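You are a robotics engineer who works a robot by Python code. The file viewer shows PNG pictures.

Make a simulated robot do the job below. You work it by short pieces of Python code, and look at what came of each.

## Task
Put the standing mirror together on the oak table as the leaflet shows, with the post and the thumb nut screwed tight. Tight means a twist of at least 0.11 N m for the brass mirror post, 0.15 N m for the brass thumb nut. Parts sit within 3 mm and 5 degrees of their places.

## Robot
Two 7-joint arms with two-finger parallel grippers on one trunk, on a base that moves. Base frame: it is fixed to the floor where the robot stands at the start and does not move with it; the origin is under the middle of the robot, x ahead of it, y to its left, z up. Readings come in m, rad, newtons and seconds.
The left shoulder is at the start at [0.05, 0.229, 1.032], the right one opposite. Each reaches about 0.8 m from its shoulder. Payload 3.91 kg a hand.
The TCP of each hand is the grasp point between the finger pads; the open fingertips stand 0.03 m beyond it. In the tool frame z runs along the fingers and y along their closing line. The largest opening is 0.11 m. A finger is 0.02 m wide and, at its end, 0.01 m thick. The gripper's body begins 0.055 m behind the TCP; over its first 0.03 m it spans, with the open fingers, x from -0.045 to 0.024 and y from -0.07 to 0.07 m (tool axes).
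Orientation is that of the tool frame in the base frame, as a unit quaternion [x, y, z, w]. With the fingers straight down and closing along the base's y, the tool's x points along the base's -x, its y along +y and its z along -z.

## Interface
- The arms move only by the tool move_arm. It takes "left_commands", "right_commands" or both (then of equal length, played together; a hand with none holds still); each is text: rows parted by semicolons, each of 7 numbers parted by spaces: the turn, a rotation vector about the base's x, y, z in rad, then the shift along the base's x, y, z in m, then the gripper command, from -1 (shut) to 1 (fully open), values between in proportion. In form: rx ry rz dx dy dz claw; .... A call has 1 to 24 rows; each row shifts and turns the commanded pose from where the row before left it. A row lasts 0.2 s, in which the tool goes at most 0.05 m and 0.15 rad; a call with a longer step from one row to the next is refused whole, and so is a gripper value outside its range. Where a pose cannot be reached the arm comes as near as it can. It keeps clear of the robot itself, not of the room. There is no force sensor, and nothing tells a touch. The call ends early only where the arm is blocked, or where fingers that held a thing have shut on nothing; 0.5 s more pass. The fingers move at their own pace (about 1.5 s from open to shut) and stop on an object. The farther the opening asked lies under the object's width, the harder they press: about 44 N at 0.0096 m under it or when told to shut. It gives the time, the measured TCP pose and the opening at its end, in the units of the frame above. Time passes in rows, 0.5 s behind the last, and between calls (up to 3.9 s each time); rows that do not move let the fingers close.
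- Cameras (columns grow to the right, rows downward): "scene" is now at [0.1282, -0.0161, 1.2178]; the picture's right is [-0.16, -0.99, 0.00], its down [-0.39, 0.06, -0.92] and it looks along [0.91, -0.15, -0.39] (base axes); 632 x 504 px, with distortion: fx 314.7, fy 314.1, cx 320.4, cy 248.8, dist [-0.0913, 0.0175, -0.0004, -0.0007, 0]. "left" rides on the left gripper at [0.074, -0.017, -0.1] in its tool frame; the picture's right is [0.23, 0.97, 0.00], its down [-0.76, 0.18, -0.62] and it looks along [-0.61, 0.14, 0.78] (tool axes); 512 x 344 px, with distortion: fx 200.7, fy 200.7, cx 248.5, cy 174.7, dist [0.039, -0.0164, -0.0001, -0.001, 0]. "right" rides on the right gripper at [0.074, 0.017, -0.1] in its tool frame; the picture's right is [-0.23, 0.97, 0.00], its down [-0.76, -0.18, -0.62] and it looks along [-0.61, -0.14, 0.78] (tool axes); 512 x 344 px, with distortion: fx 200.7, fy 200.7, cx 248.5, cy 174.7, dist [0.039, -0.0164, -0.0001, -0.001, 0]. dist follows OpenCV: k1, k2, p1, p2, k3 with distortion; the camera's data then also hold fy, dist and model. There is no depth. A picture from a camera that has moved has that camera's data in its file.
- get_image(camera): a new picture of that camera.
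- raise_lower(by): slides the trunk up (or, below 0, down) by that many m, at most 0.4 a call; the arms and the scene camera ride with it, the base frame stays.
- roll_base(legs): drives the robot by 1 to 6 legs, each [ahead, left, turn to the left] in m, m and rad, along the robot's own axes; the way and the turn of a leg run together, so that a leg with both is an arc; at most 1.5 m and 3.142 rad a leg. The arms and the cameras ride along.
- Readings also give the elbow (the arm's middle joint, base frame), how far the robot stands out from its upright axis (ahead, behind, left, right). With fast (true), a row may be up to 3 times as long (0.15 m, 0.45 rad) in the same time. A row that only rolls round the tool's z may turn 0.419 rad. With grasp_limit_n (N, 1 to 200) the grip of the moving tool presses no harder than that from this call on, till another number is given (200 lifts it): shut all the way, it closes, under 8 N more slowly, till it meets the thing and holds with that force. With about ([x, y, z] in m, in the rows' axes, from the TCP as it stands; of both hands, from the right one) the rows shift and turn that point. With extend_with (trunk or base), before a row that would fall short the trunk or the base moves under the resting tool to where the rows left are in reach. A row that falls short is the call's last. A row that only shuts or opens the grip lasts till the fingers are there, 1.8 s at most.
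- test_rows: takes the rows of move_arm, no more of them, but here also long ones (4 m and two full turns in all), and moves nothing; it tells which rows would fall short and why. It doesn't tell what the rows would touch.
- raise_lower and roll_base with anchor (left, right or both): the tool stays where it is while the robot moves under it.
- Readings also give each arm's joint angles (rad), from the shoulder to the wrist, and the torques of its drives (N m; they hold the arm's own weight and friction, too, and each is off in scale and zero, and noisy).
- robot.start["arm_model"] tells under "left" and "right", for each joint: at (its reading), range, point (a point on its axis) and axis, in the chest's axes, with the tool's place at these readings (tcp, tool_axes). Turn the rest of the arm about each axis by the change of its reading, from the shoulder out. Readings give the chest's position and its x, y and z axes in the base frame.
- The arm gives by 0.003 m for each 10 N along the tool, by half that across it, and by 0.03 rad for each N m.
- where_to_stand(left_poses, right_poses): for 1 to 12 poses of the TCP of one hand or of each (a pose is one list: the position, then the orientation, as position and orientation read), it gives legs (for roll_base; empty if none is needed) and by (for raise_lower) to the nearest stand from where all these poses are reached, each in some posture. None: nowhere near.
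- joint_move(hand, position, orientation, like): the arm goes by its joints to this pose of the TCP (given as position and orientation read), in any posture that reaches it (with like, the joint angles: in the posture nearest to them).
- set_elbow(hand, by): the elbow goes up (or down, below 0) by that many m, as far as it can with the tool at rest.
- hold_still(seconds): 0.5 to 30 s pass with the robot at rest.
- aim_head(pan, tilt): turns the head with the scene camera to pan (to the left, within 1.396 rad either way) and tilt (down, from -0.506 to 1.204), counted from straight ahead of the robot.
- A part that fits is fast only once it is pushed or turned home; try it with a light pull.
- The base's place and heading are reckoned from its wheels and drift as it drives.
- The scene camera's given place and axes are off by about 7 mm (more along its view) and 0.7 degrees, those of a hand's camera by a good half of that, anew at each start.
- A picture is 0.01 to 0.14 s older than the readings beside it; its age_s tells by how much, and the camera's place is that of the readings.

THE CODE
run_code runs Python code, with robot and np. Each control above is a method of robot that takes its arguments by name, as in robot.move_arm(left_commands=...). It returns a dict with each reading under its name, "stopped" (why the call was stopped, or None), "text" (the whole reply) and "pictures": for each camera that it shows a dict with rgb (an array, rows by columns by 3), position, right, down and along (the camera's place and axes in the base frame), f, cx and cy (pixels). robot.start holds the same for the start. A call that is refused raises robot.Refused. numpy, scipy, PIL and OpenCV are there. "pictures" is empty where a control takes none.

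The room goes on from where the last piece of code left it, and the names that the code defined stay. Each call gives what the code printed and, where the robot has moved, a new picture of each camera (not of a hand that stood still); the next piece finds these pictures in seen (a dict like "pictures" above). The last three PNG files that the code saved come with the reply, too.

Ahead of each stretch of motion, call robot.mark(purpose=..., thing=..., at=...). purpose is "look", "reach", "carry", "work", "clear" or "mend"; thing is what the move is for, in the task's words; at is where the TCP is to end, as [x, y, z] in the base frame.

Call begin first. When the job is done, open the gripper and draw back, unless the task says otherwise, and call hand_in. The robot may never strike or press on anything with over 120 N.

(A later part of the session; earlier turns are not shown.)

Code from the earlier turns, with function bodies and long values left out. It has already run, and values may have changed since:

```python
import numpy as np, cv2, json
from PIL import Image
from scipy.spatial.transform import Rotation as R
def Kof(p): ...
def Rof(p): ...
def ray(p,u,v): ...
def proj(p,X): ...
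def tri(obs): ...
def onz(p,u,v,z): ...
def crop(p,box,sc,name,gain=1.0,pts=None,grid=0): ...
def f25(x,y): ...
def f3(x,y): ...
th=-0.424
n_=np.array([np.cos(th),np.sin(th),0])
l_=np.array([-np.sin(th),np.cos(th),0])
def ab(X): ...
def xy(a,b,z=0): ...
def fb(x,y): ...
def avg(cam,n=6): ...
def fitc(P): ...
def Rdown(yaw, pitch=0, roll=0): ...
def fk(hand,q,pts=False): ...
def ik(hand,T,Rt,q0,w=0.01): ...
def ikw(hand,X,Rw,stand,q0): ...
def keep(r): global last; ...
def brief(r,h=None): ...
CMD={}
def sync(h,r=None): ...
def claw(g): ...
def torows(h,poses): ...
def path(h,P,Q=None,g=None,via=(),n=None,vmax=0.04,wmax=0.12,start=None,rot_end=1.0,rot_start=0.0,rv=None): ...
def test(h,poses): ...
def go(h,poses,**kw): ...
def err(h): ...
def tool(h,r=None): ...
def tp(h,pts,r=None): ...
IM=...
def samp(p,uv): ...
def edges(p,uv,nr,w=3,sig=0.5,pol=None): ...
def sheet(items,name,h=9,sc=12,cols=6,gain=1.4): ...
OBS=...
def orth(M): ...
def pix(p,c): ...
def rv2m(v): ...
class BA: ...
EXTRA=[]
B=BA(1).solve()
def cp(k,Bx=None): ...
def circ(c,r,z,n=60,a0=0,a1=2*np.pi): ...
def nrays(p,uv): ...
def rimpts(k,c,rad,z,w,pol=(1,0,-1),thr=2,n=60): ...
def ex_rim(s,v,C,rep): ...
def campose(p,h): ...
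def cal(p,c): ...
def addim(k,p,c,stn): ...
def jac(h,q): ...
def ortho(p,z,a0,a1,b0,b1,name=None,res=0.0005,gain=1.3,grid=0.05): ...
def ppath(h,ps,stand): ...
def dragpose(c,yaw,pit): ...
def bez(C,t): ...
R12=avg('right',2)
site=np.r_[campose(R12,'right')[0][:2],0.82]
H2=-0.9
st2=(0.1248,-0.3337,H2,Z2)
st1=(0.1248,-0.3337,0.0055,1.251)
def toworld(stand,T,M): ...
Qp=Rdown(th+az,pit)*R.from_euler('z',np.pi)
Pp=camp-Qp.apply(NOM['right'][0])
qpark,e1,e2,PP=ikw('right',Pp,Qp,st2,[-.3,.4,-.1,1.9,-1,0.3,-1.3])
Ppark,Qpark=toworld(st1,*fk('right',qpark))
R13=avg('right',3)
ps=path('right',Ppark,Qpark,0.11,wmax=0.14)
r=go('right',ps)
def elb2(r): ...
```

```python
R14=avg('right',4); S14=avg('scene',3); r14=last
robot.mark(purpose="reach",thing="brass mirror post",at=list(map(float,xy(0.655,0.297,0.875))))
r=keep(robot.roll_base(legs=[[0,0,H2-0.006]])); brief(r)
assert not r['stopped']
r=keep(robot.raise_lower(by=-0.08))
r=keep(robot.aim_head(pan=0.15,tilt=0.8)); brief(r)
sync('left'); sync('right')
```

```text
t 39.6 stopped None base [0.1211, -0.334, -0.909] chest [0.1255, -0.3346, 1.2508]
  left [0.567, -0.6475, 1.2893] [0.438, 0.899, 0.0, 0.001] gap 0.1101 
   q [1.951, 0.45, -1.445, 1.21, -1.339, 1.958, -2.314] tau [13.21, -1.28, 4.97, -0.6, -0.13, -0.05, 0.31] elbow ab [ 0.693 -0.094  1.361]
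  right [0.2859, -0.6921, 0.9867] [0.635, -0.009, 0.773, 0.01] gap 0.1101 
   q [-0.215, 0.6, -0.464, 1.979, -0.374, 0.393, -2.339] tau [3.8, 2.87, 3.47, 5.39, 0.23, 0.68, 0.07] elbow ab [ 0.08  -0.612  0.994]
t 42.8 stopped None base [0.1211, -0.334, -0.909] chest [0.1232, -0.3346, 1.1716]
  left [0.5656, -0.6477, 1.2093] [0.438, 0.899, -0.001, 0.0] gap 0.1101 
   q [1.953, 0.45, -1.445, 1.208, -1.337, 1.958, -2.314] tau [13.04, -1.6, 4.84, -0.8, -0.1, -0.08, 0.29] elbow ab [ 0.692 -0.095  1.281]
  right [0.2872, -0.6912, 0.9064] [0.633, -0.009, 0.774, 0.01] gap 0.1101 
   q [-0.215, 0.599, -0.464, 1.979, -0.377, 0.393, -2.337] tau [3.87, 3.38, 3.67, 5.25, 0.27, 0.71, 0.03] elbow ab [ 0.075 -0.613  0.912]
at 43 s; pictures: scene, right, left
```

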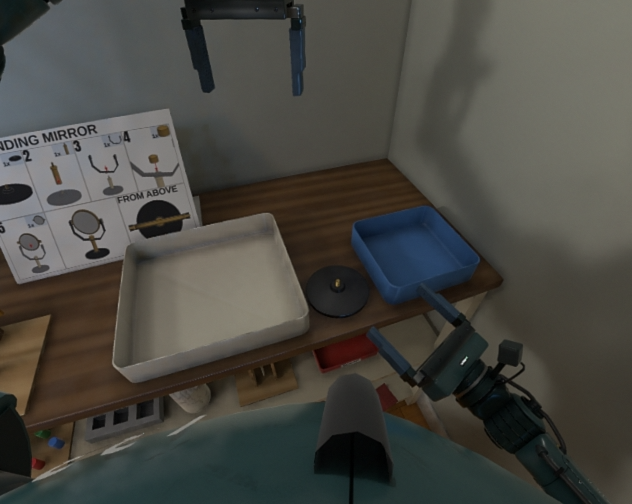

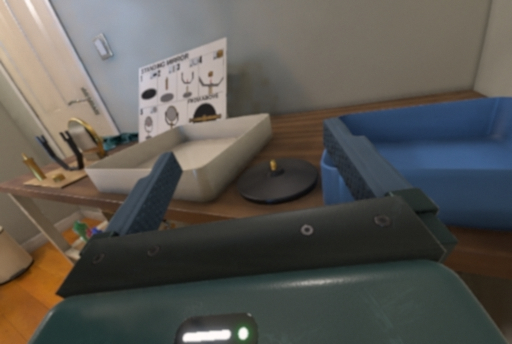

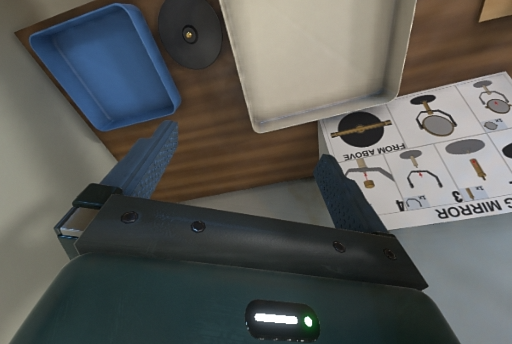

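```python
S15,L15,R15=avg('scene',5),avg('left',4),avg('right',5); r15=last
st2=(0.1225,-0.334,-0.9085,1.171)
for k,p,c,stn in [('R12',R12,'right',1),('R13',R13,'right',1),('R14',R14,'right',1),('S14',S14,'scene',1),('S15',S15,'scene',2),('L15',L15,'left',2),('R15',R15,'right',2)]: addim(k,p,c,stn)
PT={'stud2':np.r_[site[:2],0.834],'tFR':xy(0.62,-0.812,0.8),'lBL':xy(0.94,0.21,0.803)}
for f in ['bFR','bBR','bFL','tBR','lTR','tFL']: PT[f]=B.v['P'+f]
items=[]
for f,ks in dict(stud2=['R12','R13','S14','S15','L15','R15'],tFR=['S15','L15','S1'],lBL=['S15','S2','L3'],bFR=['S15','R14','R15'],bBR=['S15','L15','R14','S14'],bFL=['R14'],tBR=['S15','S14','R15'],lTR=['S14','S15','R15','L3']).items():
    for k in ks: items.append((f+' '+k,IM[k][0],proj(cp(k),PT[f])[0]))
sheet(items,'a.png',cols=7,gain=1.6)
crop(R14,(210,90,330,200),10,'b.png',1.3,grid=10)
crop(R15,(230,135,330,210),12,'c.png',1.6,grid=10)
```

```text
at 43 s; pictures: a.png, b.png, c.png
```

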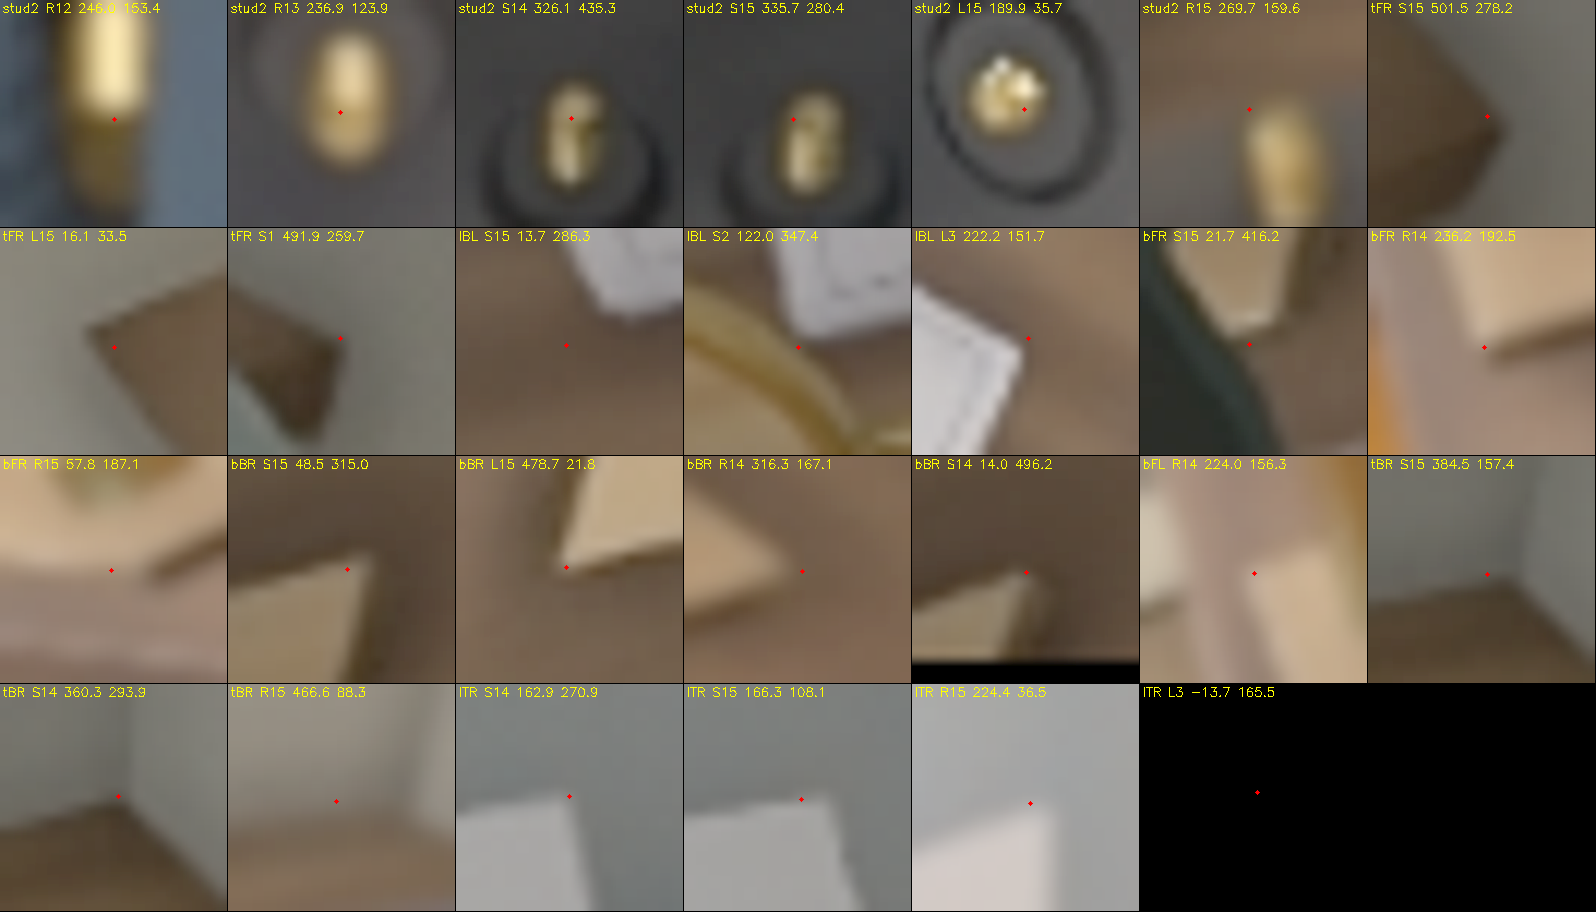

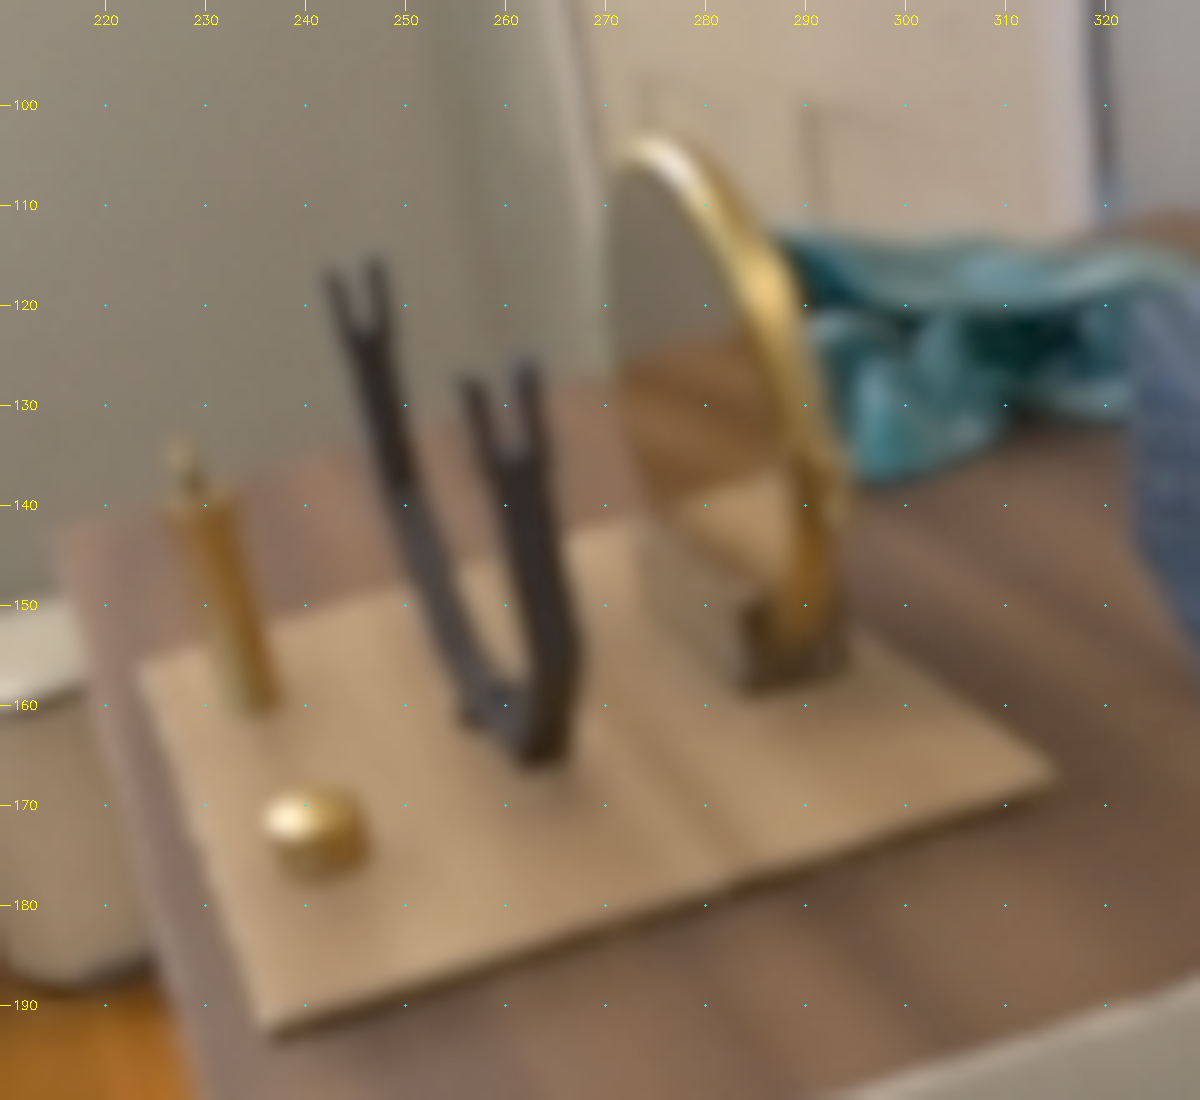

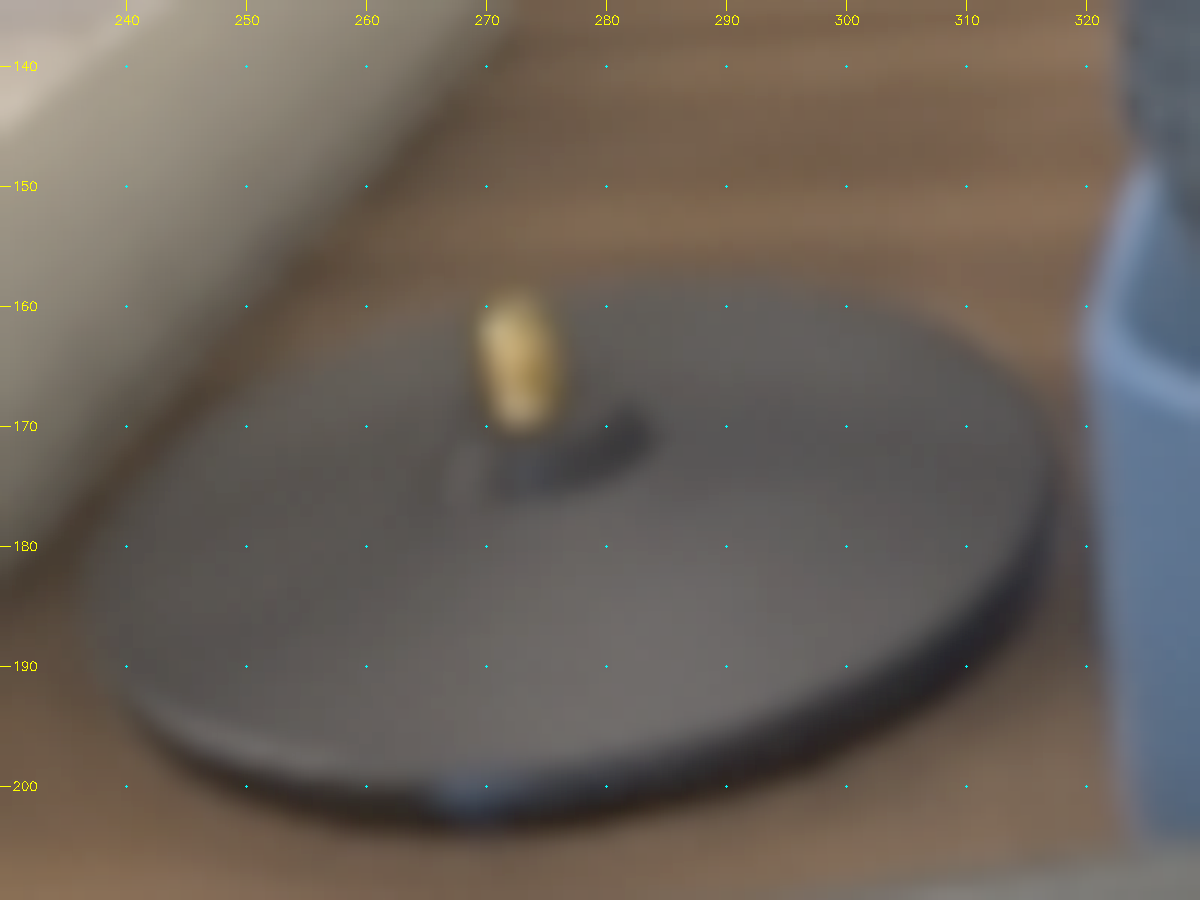

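```python
OBS['stud2']={'R12':(245.6,157.0,.6),'R13':(237.65,126.0),'S14':(326.5,434.1),'S15':(337.8,279.8),'L15':(187.9,35.2),'R15':(272.2,160.0)}
OBS['tFR']={'S15':(502.8,279.0),'L15':(13.5,31.9),'S1':(492.3,260.0)}
OBS['bFR'].update({'S15':(23.6,414.8),'R14':(235.8,192.6),'R15':(60.2,186.9,.8)})
OBS['bBR'].update({'S15':(50.5,313.8),'L15':(478.0,22.0),'R14':(315.9,167.1),'S14':(14.2,496.0)})
OBS['bFL']['R14']=(222.8,155.8); OBS['tBR'].update({'S15':(386.7,157.9),'S14':(360.3,294.1)})
OBS['lTR'].update({'S14':(162.7,270.9),'S15':(168.4,107.9),'R15':(226.3,36.7)})
def newpts():
    for f,o in OBS.items():
        if 'P'+f not in B.v: B.add('P'+f,tri([(cp(i),*uv[:2]) for i,uv in o.items()])[0])
newpts()
B.pr['st1']=(np.zeros(3),np.array([.008,.008,.01])); B.pr['st2']=(np.zeros(3),np.array([1e-6]*3))
def ex_misc(s,v,C,rep): return [(v['Pstud'][2]-v['Pstud2'][2])/.0002,(v['PtFR'][2]-v['PtBR'][2])/.0003]
EXTRA[:]=[ex_misc]
B.solve(); print(B.sd['Pstud2'])
PT={'post':xy(0.657,0.298,0.897),'nut':xy(0.658,0.177,0.82),'hole':xy(0.722,0.238,0.811)}
e=B.v['st1']; PT={k:rv2m([0,0,e[2]])@v+[e[0],e[1],0] for k,v in PT.items()}
items=[]
for f,ks in dict(post=['S0','S2','L3','R3','R14','R15','R2'],nut=['S0','S2','L0','L2','L3','R3','R14'],hole=['S0','S1','S2','L2','L3','R3','R14']).items():
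    for k in ks: items.append((f+' '+k,IM[k][0],proj(cp(k),PT[f])[0]))
sheet(items,'a.png',cols=7,gain=1.4)
```

```text
bFR [ 0.617  -0.1639  0.8046] [0.6299 0.1044] S0 -0.1,0.2 | L0 -0.1,-0.0 | R0 0.1,0.2 | S2 0.1,-0.2 | L2 0.3,-0.3 | R2 0.2,-0.0 | L3 -0.2,-0.1 | R3 0.1,0.2 | S1 0.1,-0.1 | S15 -0.1,-0.1 | R14 -0.0,-0.1 | R15 -0.9,0.1
bFL [0.7229 0.0732 0.8047] [0.6288 0.3641] S0 -0.2,-0.1 | L0 -0.1,0.1 | S2 0.2,0.1 | L2 0.0,0.1 | L3 -0.0,-0.1 | R3 0.2,-0.1 | R14 0.8,0.4
bBR [ 0.8008 -0.2455  0.8047] [0.8309 0.1057] S0 0.5,0.4 | S1 -0.0,-0.0 | S2 -0.4,-0.2 | R2 0.2,-0.7 | L3 -0.2,0.2 | S15 -0.1,0.1 | L15 -0.2,0.1 | R14 -0.0,-0.1 | S14 -0.0,0.1
bBL [ 0.9053 -0.0083  0.8046] [0.8285 0.3649] L2 0.0,0.0
tFL [0.7954 0.2861 0.798 ] [0.6073 0.588 ] S0 0.0,0.0 | L0 0.3,0.0 | L2 -0.4,-0.1 | L3 0.4,-0.1 | R2 -0.1,0.4
tBR [ 0.7256 -1.2184  0.7981] [ 1.1626 -0.812 ] S2 0.2,-0.1 | R2 -0.0,-0.2 | S3 -0.1,-0.1 | R3 -0.1,-0.1 | S15 -0.4,-0.0 | S14 0.0,-0.1
lTR [ 0.9186 -0.6468  1.0631] [ 1.1034 -0.2116] S1 -0.1,0.2 | S2 -0.2,-0.0 | S3 0.0,-0.0 | S4 -0.0,-0.1 | S14 0.1,-0.1 | S15 0.1,0.0 | R15 -0.2,-0.1
stud [ 0.6097 -0.9961  0.8345] [ 0.9655 -0.6571] S2 0.0,0.1 | R2 -0.1,0.2 | S3 -0.0,-0.0 | S4 -0.0,-0.2 | R3 -0.4,0.3 | R4 0.0,-0.2 | R5 -0.0,-0.0
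stud2 [ 0.4563 -0.7123  0.8345] [ 0.7089 -0.4615] R12 0.8,-0.1 | R13 -0.3,-0.2 | S14 0.2,0.0 | S15 -0.1,0.1 | L15 -0.2,0.0 | R15 0.1,-0.1
tFR [ 0.2268 -0.998   0.7981] [ 0.6173 -0.8163] S15 0.5,0.1 | L15 0.2,0.0 | S1 -0.2,0.1
['-0.0,-0.7', '-0.2,-0.2', '-0.1,0.3', '-0.1,0.4', '0.4,-0.1', '0.1,-0.3', '0.0,-0.3', '-0.1,0.4', '0.0,0.2', '-0.1,0.1', '-0.1,-0.2', '-0.0,-0.1', '-0.0,-0.1', '-0.1,0.1', '-0.1,0.1', '-0.0,0.1', '0.2,0.3', '0.6,0.3', 'x 0.2,-0.2', 'x -0.2,-0.5']
scene [ 7.5  5.1 -1.9  5.7  0.4 -1.3] +- [1.2 1.2 0.7 1.5 1.4 1. ]
left [-4.2 -2.  -6.6 -0.5  7.8 -3.1] +- [0.2 0.4 0.5 1.6 1.2 1. ]
right [ 2.7 -2.1 -1.2 -5.6 -1.4 -3.1] +- [0.2 0.4 0.5 1.2 0.9 1. ]
st0 [ 0.6  1.4 -5. ] +- [1.  1.3 1.3]
st1 [ 1.9  1.6 -6.1] +- [1.  1.  1.2]
tip [ 9.4  0.5 30. ] +- [0.2 0.2 0.4]
s1 [ 23.   25.  -64.2] +- [0.4 0.2 0.5]
s2 [ 23.   45.5 -64.1] +- [0.4 0.3 0.5]
disc [65.  3.] +- [5.  1.5]
eb [300.] +- [400.]
st2 [-0. -0.  0.] +- [0. 0. 0.]
[0.0007 0.0006 0.0007]
at 43 s; pictures: a.png
```

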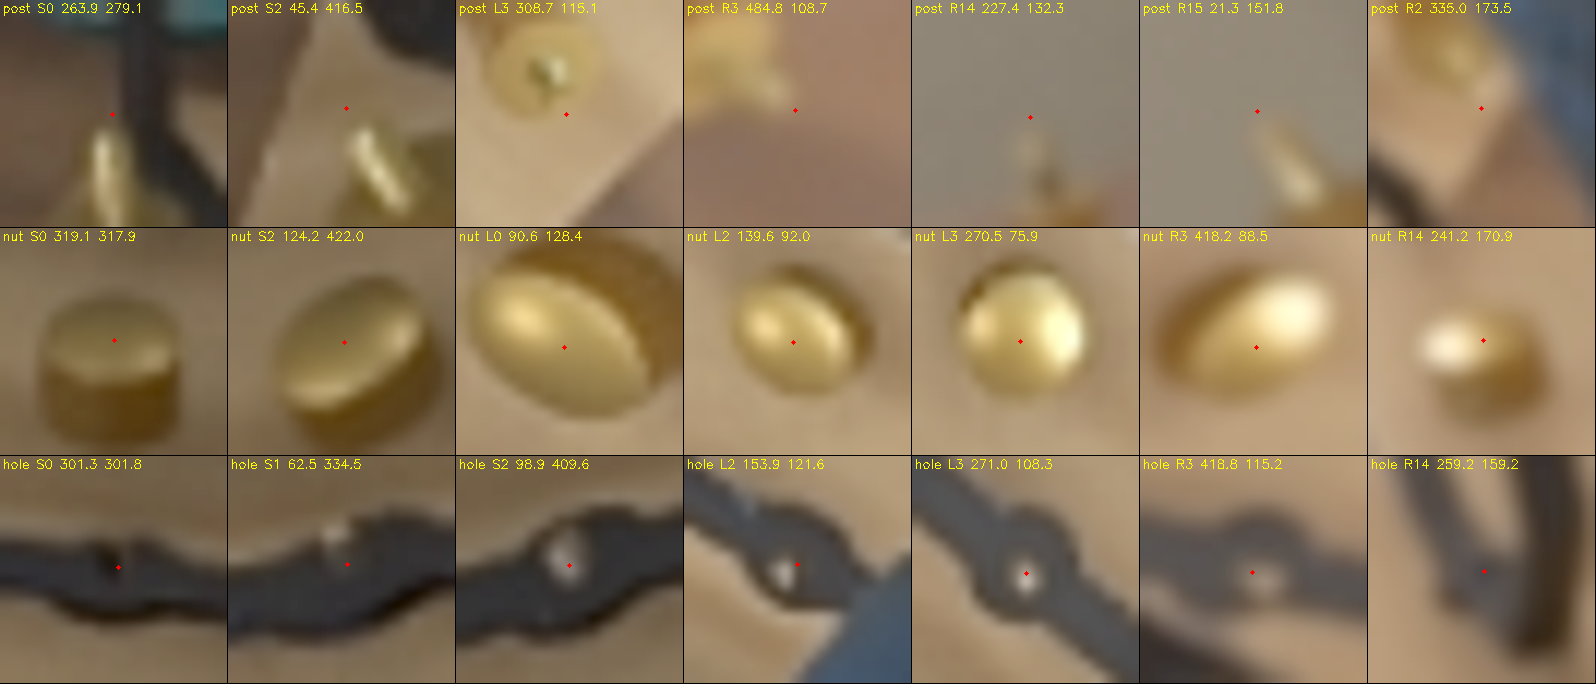

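```python
OBS['post']={'S0':(263.6,280.7,.5),'S2':(47.3,418.8,.5),'R3':(483.6,107.7,.6),'R14':(227.5,134.0,.5),'R15':(22.2,153.0,.6)}
OBS['nut']={'S0':(318.85,317.65),'S2':(124.8,422.1),'L0':(90.3,128.15),'L2':(139.7,91.75),'L3':(270.7,75.6),'R3':(418.3,88.1),'R14':(241,170.9,.5)}
newpts(); B.solve(False)
for f in ['post','nut','stud2','bFR']: print(f,B.v['P'+f],ab(B.v['P'+f]),B.sd['P'+f])
post=B.v['Ppost'].copy()
def vortho(p,a,b0,b1,z0,z1,name,res=0.00025,gain=1.4,grid=0.01):
    Z,Bb=np.meshgrid(np.arange(z1,z0,-res),np.arange(b1,b0,-res),indexing='ij')
    X=a*n_+Bb[...,None]*l_+Z[...,None]*np.array([0,0,1.])
    c=(X.reshape(-1,3)-p['position'])@Rof(p); uv=pix(p,c).reshape(*Z.shape,2).astype(np.float32)
    im=cv2.remap(p['rgb'],uv[...,0],uv[...,1],cv2.INTER_CUBIC); im=(255*(im/255.)**(1/gain)).astype(np.uint8)
    for z in np.arange(np.ceil(z0/grid)*grid,z1,grid):
        y=int(round((z1-z)/res)); cv2.putText(im,'%.2f'%z,(2,y+4),0,.4,(255,255,0),1)
        for b in np.arange(np.ceil(b0/grid)*grid,b1,grid):
            x=int(round((b1-b)/res)); cv2.circle(im,(x,y),1,(0,255,255),-1); cv2.putText(im,'%d'%round(b*100),(x-9,12),0,.4,(255,255,0),1)
    Image.fromarray(im).save(name)
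vortho(cp('S0'),ab(post)[0],0.13,0.37,0.79,0.93,'a.png',res=0.0002)
vortho(cp('S0'),0.724,0.11,0.37,0.79,0.96,'b.png',res=0.0002)
vortho(cp('S0'),0.796,0.11,0.37,0.79,0.98,'c.png',res=0.0002)
pre=np.r_[post[:2],0.945]
yaw0=-0.909; yawP=th+np.pi   # camera on the far side
ps=path('left',pre,rv=[0,0,yawP-yaw0],g=0.06,via=[xy(0.80,0.0,1.19),xy(0.66,0.29,1.12)],wmax=0.15,n=32)
ppath('left',ps[::3]+ps[-1:],st2); test('left',ps[1::2])
```

```text
post [ 0.722  -0.0017  0.8928] [0.6588 0.2954 0.8928] [0.0015 0.0013 0.0011]
nut [ 0.673  -0.112   0.8205] [0.6595 0.1748 0.8205] [0.0011 0.0009 0.001 ]
stud2 [ 0.4562 -0.7122  0.8345] [ 0.7088 -0.4615  0.8345] [0.0007 0.0006 0.0007]
bFR [ 0.6171 -0.1639  0.8048] [0.6299 0.1045 0.8048] [0.001  0.0008 0.0009]
[ 0.782 -0.353  1.209] [ 1.95  0.46 -1.45  1.21 -1.34  1.96 -2.3 ] 0.0 0.0 [ 0.69  -0.092  1.281]
[ 0.783 -0.315  1.207] [ 1.96  0.58 -1.45  1.33 -1.32  1.97 -2.12] 0.0 0.0 [ 0.692 -0.055  1.276]
[ 0.782 -0.239  1.201] [ 1.99  0.81 -1.47  1.52 -1.29  1.98 -1.8 ] 0.0 0.0 [0.682 0.016 1.265]
[ 0.776 -0.151  1.191] [ 2.05  1.07 -1.52  1.68 -1.27  2.01 -1.48] 0.0 0.0 [0.652 0.089 1.248]
[ 0.764 -0.064  1.178] [ 2.34  1.31 -1.82  1.79 -1.27  2.01 -1.23] 0.0 0.0 [0.602 0.152 1.235]
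[0.748 0.021 1.159] [ 0.45  1.83 -0.06  1.84 -1.23  1.88 -1.07] 0.0 0.001 [0.526 0.198 1.25 ]
[0.727 0.103 1.135] [ 0.76  2.11 -0.62  1.84 -1.15  1.66 -0.97] 0.0 0.0 [0.447 0.208 1.29 ]
[0.703 0.181 1.1  ] [ 0.85  2.25 -0.94  1.79 -1.15  1.51 -0.83] 0.0 0.0 [0.403 0.208 1.301]
[0.678 0.249 1.05 ] [ 0.88  2.3  -1.21  1.7  -1.15  1.34 -0.64] 0.0 0.0 [0.386 0.208 1.299]
[0.662 0.288 0.987] [ 0.89  2.26 -1.43  1.63 -1.15  1.16 -0.4 ] 0.0 0.0 [0.393 0.213 1.288]
[0.659 0.295 0.949] [ 0.88  2.22 -1.53  1.61 -1.14  1.06 -0.25] 0.0 0.0 [0.405 0.216 1.28 ]
[0.659 0.295 0.945] [ 0.88  2.21 -1.55  1.6  -1.14  1.04 -0.23] 0.0 0.0 [0.406 0.217 1.279]
left hand would fall short: row 8, 9, 10, 11, 12, 13, 14, 15, 16 (row 8: joint 1, 6 at its end (1 is at the shoulder); short by 0.033 m and 0.157 rad; another posture of the arm reaches the last pose; with extend_with the robot looks for a place from which the rows are in reach)
at 43 s; pictures: scene, a.png, b.png, c.png
```

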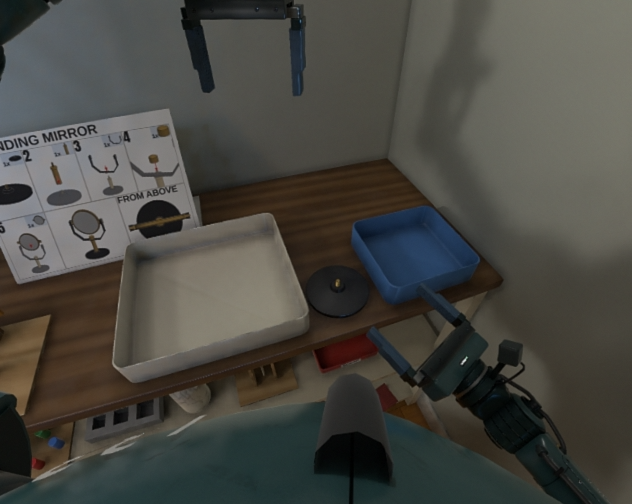

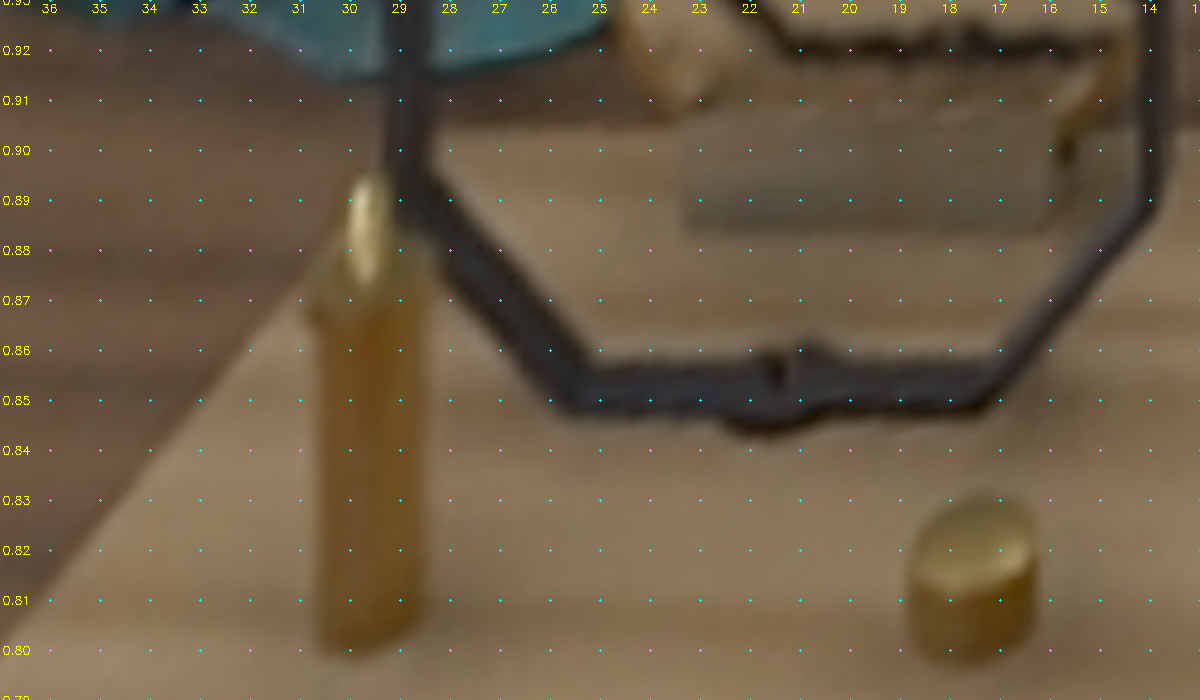

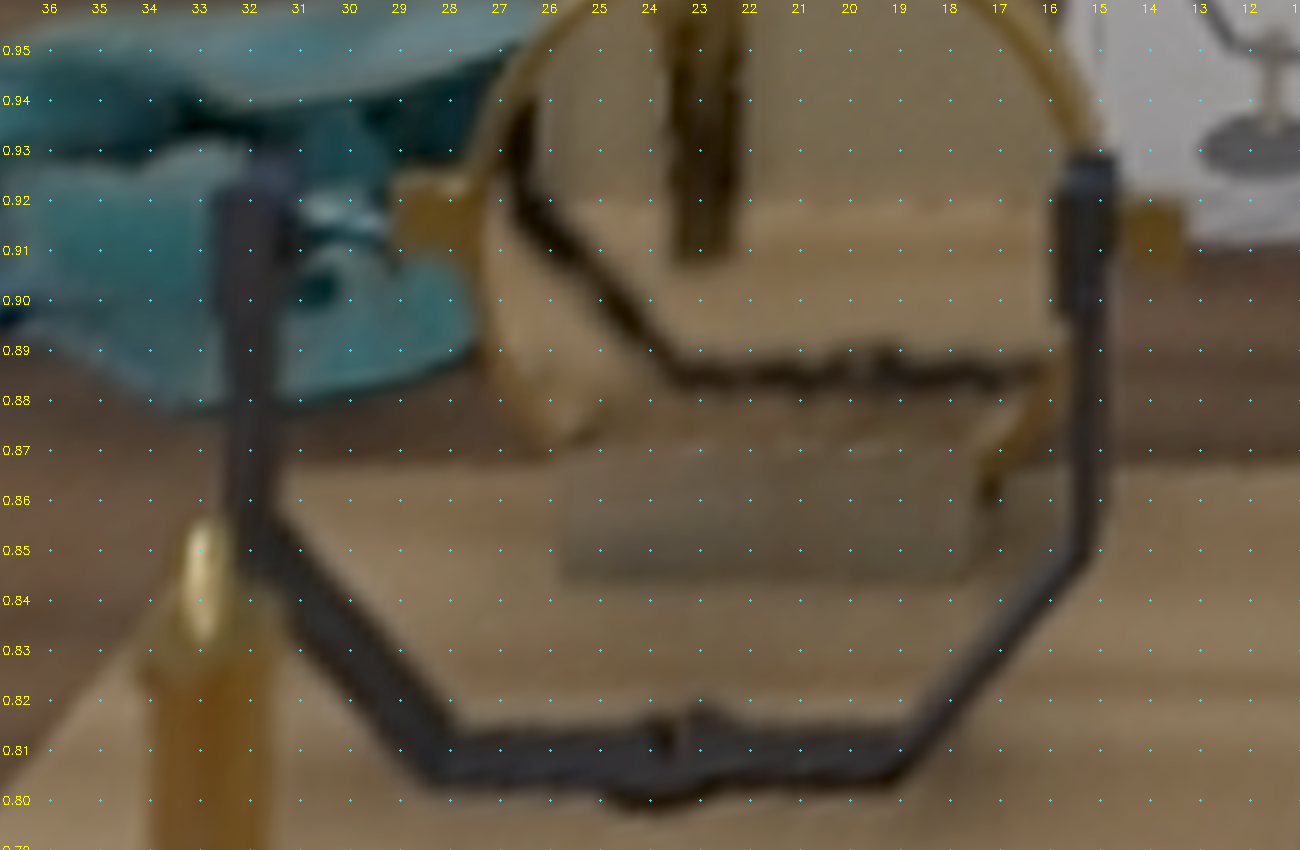

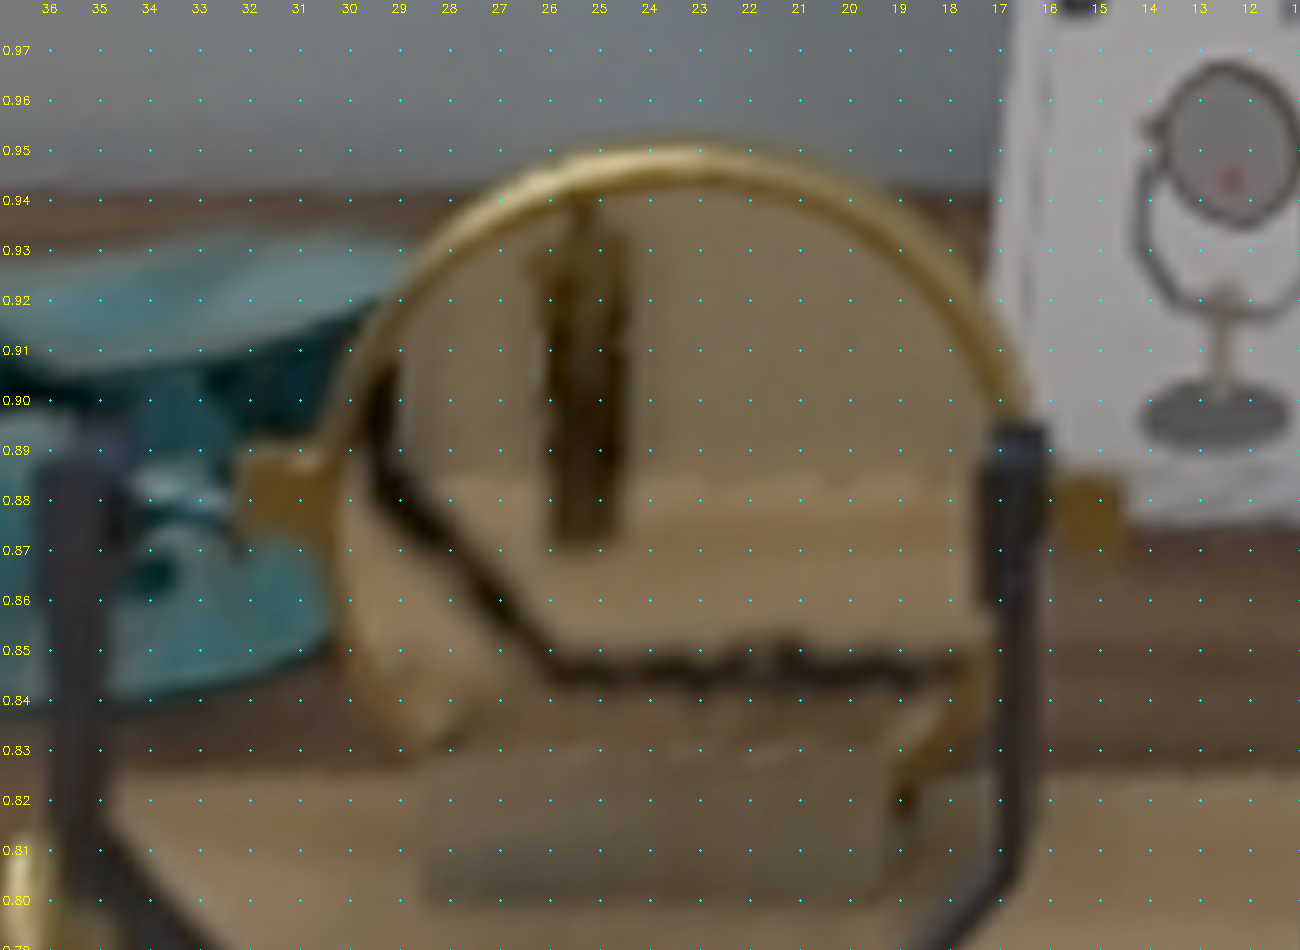

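```python
def ok(h,ps):
    k=int(np.ceil(len(ps)/24)); sub=ps[::-1][::k][::-1]
    t=robot.test_rows(**{h+'_commands':torows(h,sub)})['text']; print(t)
    p,Rr=CMD[h]['p'],CMD[h]['R']; mx=mr=0
    for P,Q,g in ps: mx=max(mx,np.linalg.norm(P-p)); mr=max(mr,(Q*Rr.inv()).magnitude()); p,Rr=P,Q
    print('rows',len(ps),'max step',round(mx,4),round(mr,3)); return 'every row' in t
yawP=th+np.pi-0.7
CMD['left']['R']=Rdown(-0.9075)
ps=path('left',pre,rv=[0,0,yawP+0.9075],g=0.06,via=[xy(0.77,-0.15,1.02),xy(0.64,0.28,1.09)],n=24)
# even out the turn so that no row passes the limit
wv=np.minimum(1,np.minimum(np.arange(1,25),np.arange(24,0,-1))/2.5); uv_=np.cumsum(wv)/wv.sum()
ps=[(P,Rdown(-0.9075+(yawP+0.9075)*x),g) for (P,Q,g),x in zip(ps,uv_)]
ppath('left',ps[1::2],st2)
assert ok('left',ps)
robot.mark(purpose="reach",thing="brass mirror post",at=list(map(float,np.r_[post[:2],0.883])))
r=go('left',ps); L16=avg('left',4); r16=r
print(campose(L16,'left')[0])
```

```text
[ 0.781 -0.342  1.195] [ 1.94  0.51 -1.46  1.29 -1.33  1.94 -2.15] 0.0 0.0 [ 0.693 -0.076  1.274]
[ 0.777 -0.301  1.167] [ 1.91  0.67 -1.48  1.48 -1.32  1.89 -1.86] 0.0 0.0 [ 0.695 -0.029  1.258]
[ 0.767 -0.237  1.133] [ 1.88  0.9  -1.5   1.71 -1.33  1.85 -1.61] 0.0 0.0 [0.682 0.038 1.236]
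[ 0.755 -0.167  1.108] [ 1.87  1.14 -1.52  1.9  -1.34  1.83 -1.41] 0.0 0.0 [0.651 0.103 1.216]
[ 0.74  -0.096  1.088] [ 1.87  1.39 -1.53  2.03 -1.37  1.84 -1.28] 0.0 0.0 [0.604 0.158 1.194]
[ 0.724 -0.025  1.073] [ 1.87  1.63 -1.53  2.09 -1.42  1.87 -1.2 ] 0.0 0.0 [0.545 0.2   1.172]
[0.707 0.048 1.059] [ 1.86  1.85 -1.52  2.09 -1.48  1.89 -1.16] 0.0 0.0 [0.484 0.224 1.153]
[0.69  0.12  1.046] [ 1.85  2.04 -1.51  2.03 -1.55  1.9  -1.16] 0.0 0.0 [0.429 0.233 1.139]
[0.674 0.191 1.029] [ 1.83  2.17 -1.52  1.91 -1.62  1.87 -1.16] 0.0 0.0 [0.389 0.233 1.131]
[0.66  0.257 1.001] [ 1.83  2.24 -1.57  1.75 -1.7   1.8  -1.14] 0.0 0.0 [0.368 0.231 1.125]
[0.657 0.29  0.965] [ 1.86  2.26 -1.67  1.64 -1.75  1.71 -1.  ] 0.0 0.0 [0.365 0.229 1.118]
[0.659 0.295 0.945] [ 1.89  2.26 -1.73  1.6  -1.77  1.66 -0.86] 0.0 0.0 [0.366 0.228 1.112]
every row is in reach
rows 24 max step 0.0376 0.131
t 48.0 stopped None base [0.1211, -0.334, -0.909] chest [0.1232, -0.3346, 1.1714]
  left [0.7221, -0.0007, 0.9445] [0.846, -0.534, -0.002, 0.001] gap 0.0604 
   q [1.567, 2.229, -1.686, 1.6, -1.573, 1.457, -0.846] tau [-4.13, -1.26, 5.62, 0.53, -0.21, -0.18, 0.3] elbow ab [0.367 0.233 1.17 ]
   meas-cmd mm [ 0.1  1.  -0.5] mrad [ 0.4  4.4 -2.1]
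[0.7227 0.0013 0.9439]
at 48 s; pictures: scene, left
```

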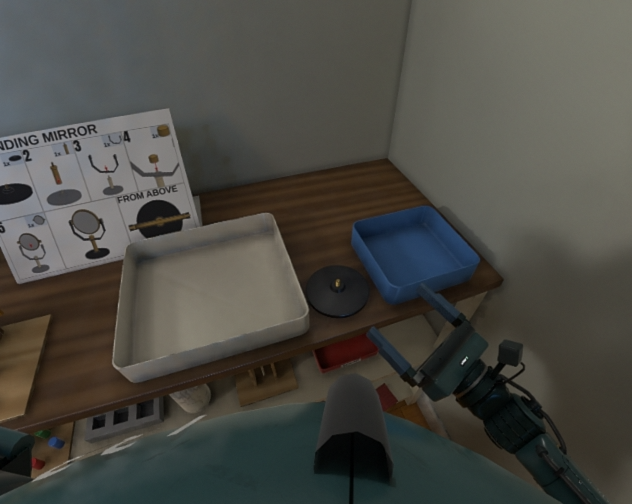

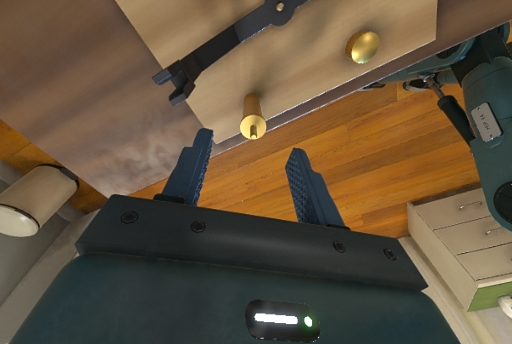

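```python
addim('L16',L16,'left',2); p=cp('L16')
def postpts(c,zb): return np.r_[circ(c,.011,zb,24),circ(c,.0125,zb+.07,24),circ(c,.003,zb+.088,10)]
crop(p,(195,80,305,165),12,'a.png',1.2,grid=10,pts=proj(p,postpts(post,.8048)))
crop(p,(140,0,320,115),8,'b.png',1.7,grid=10)
sheet([(f,p,proj(p,B.v['P'+f])[0]) for f in ['bFR','bFL','tFL','nut']],'c.png',h=20,sc=9,cols=4)
```

```text
at 48 s; pictures: a.png, b.png, c.png
```

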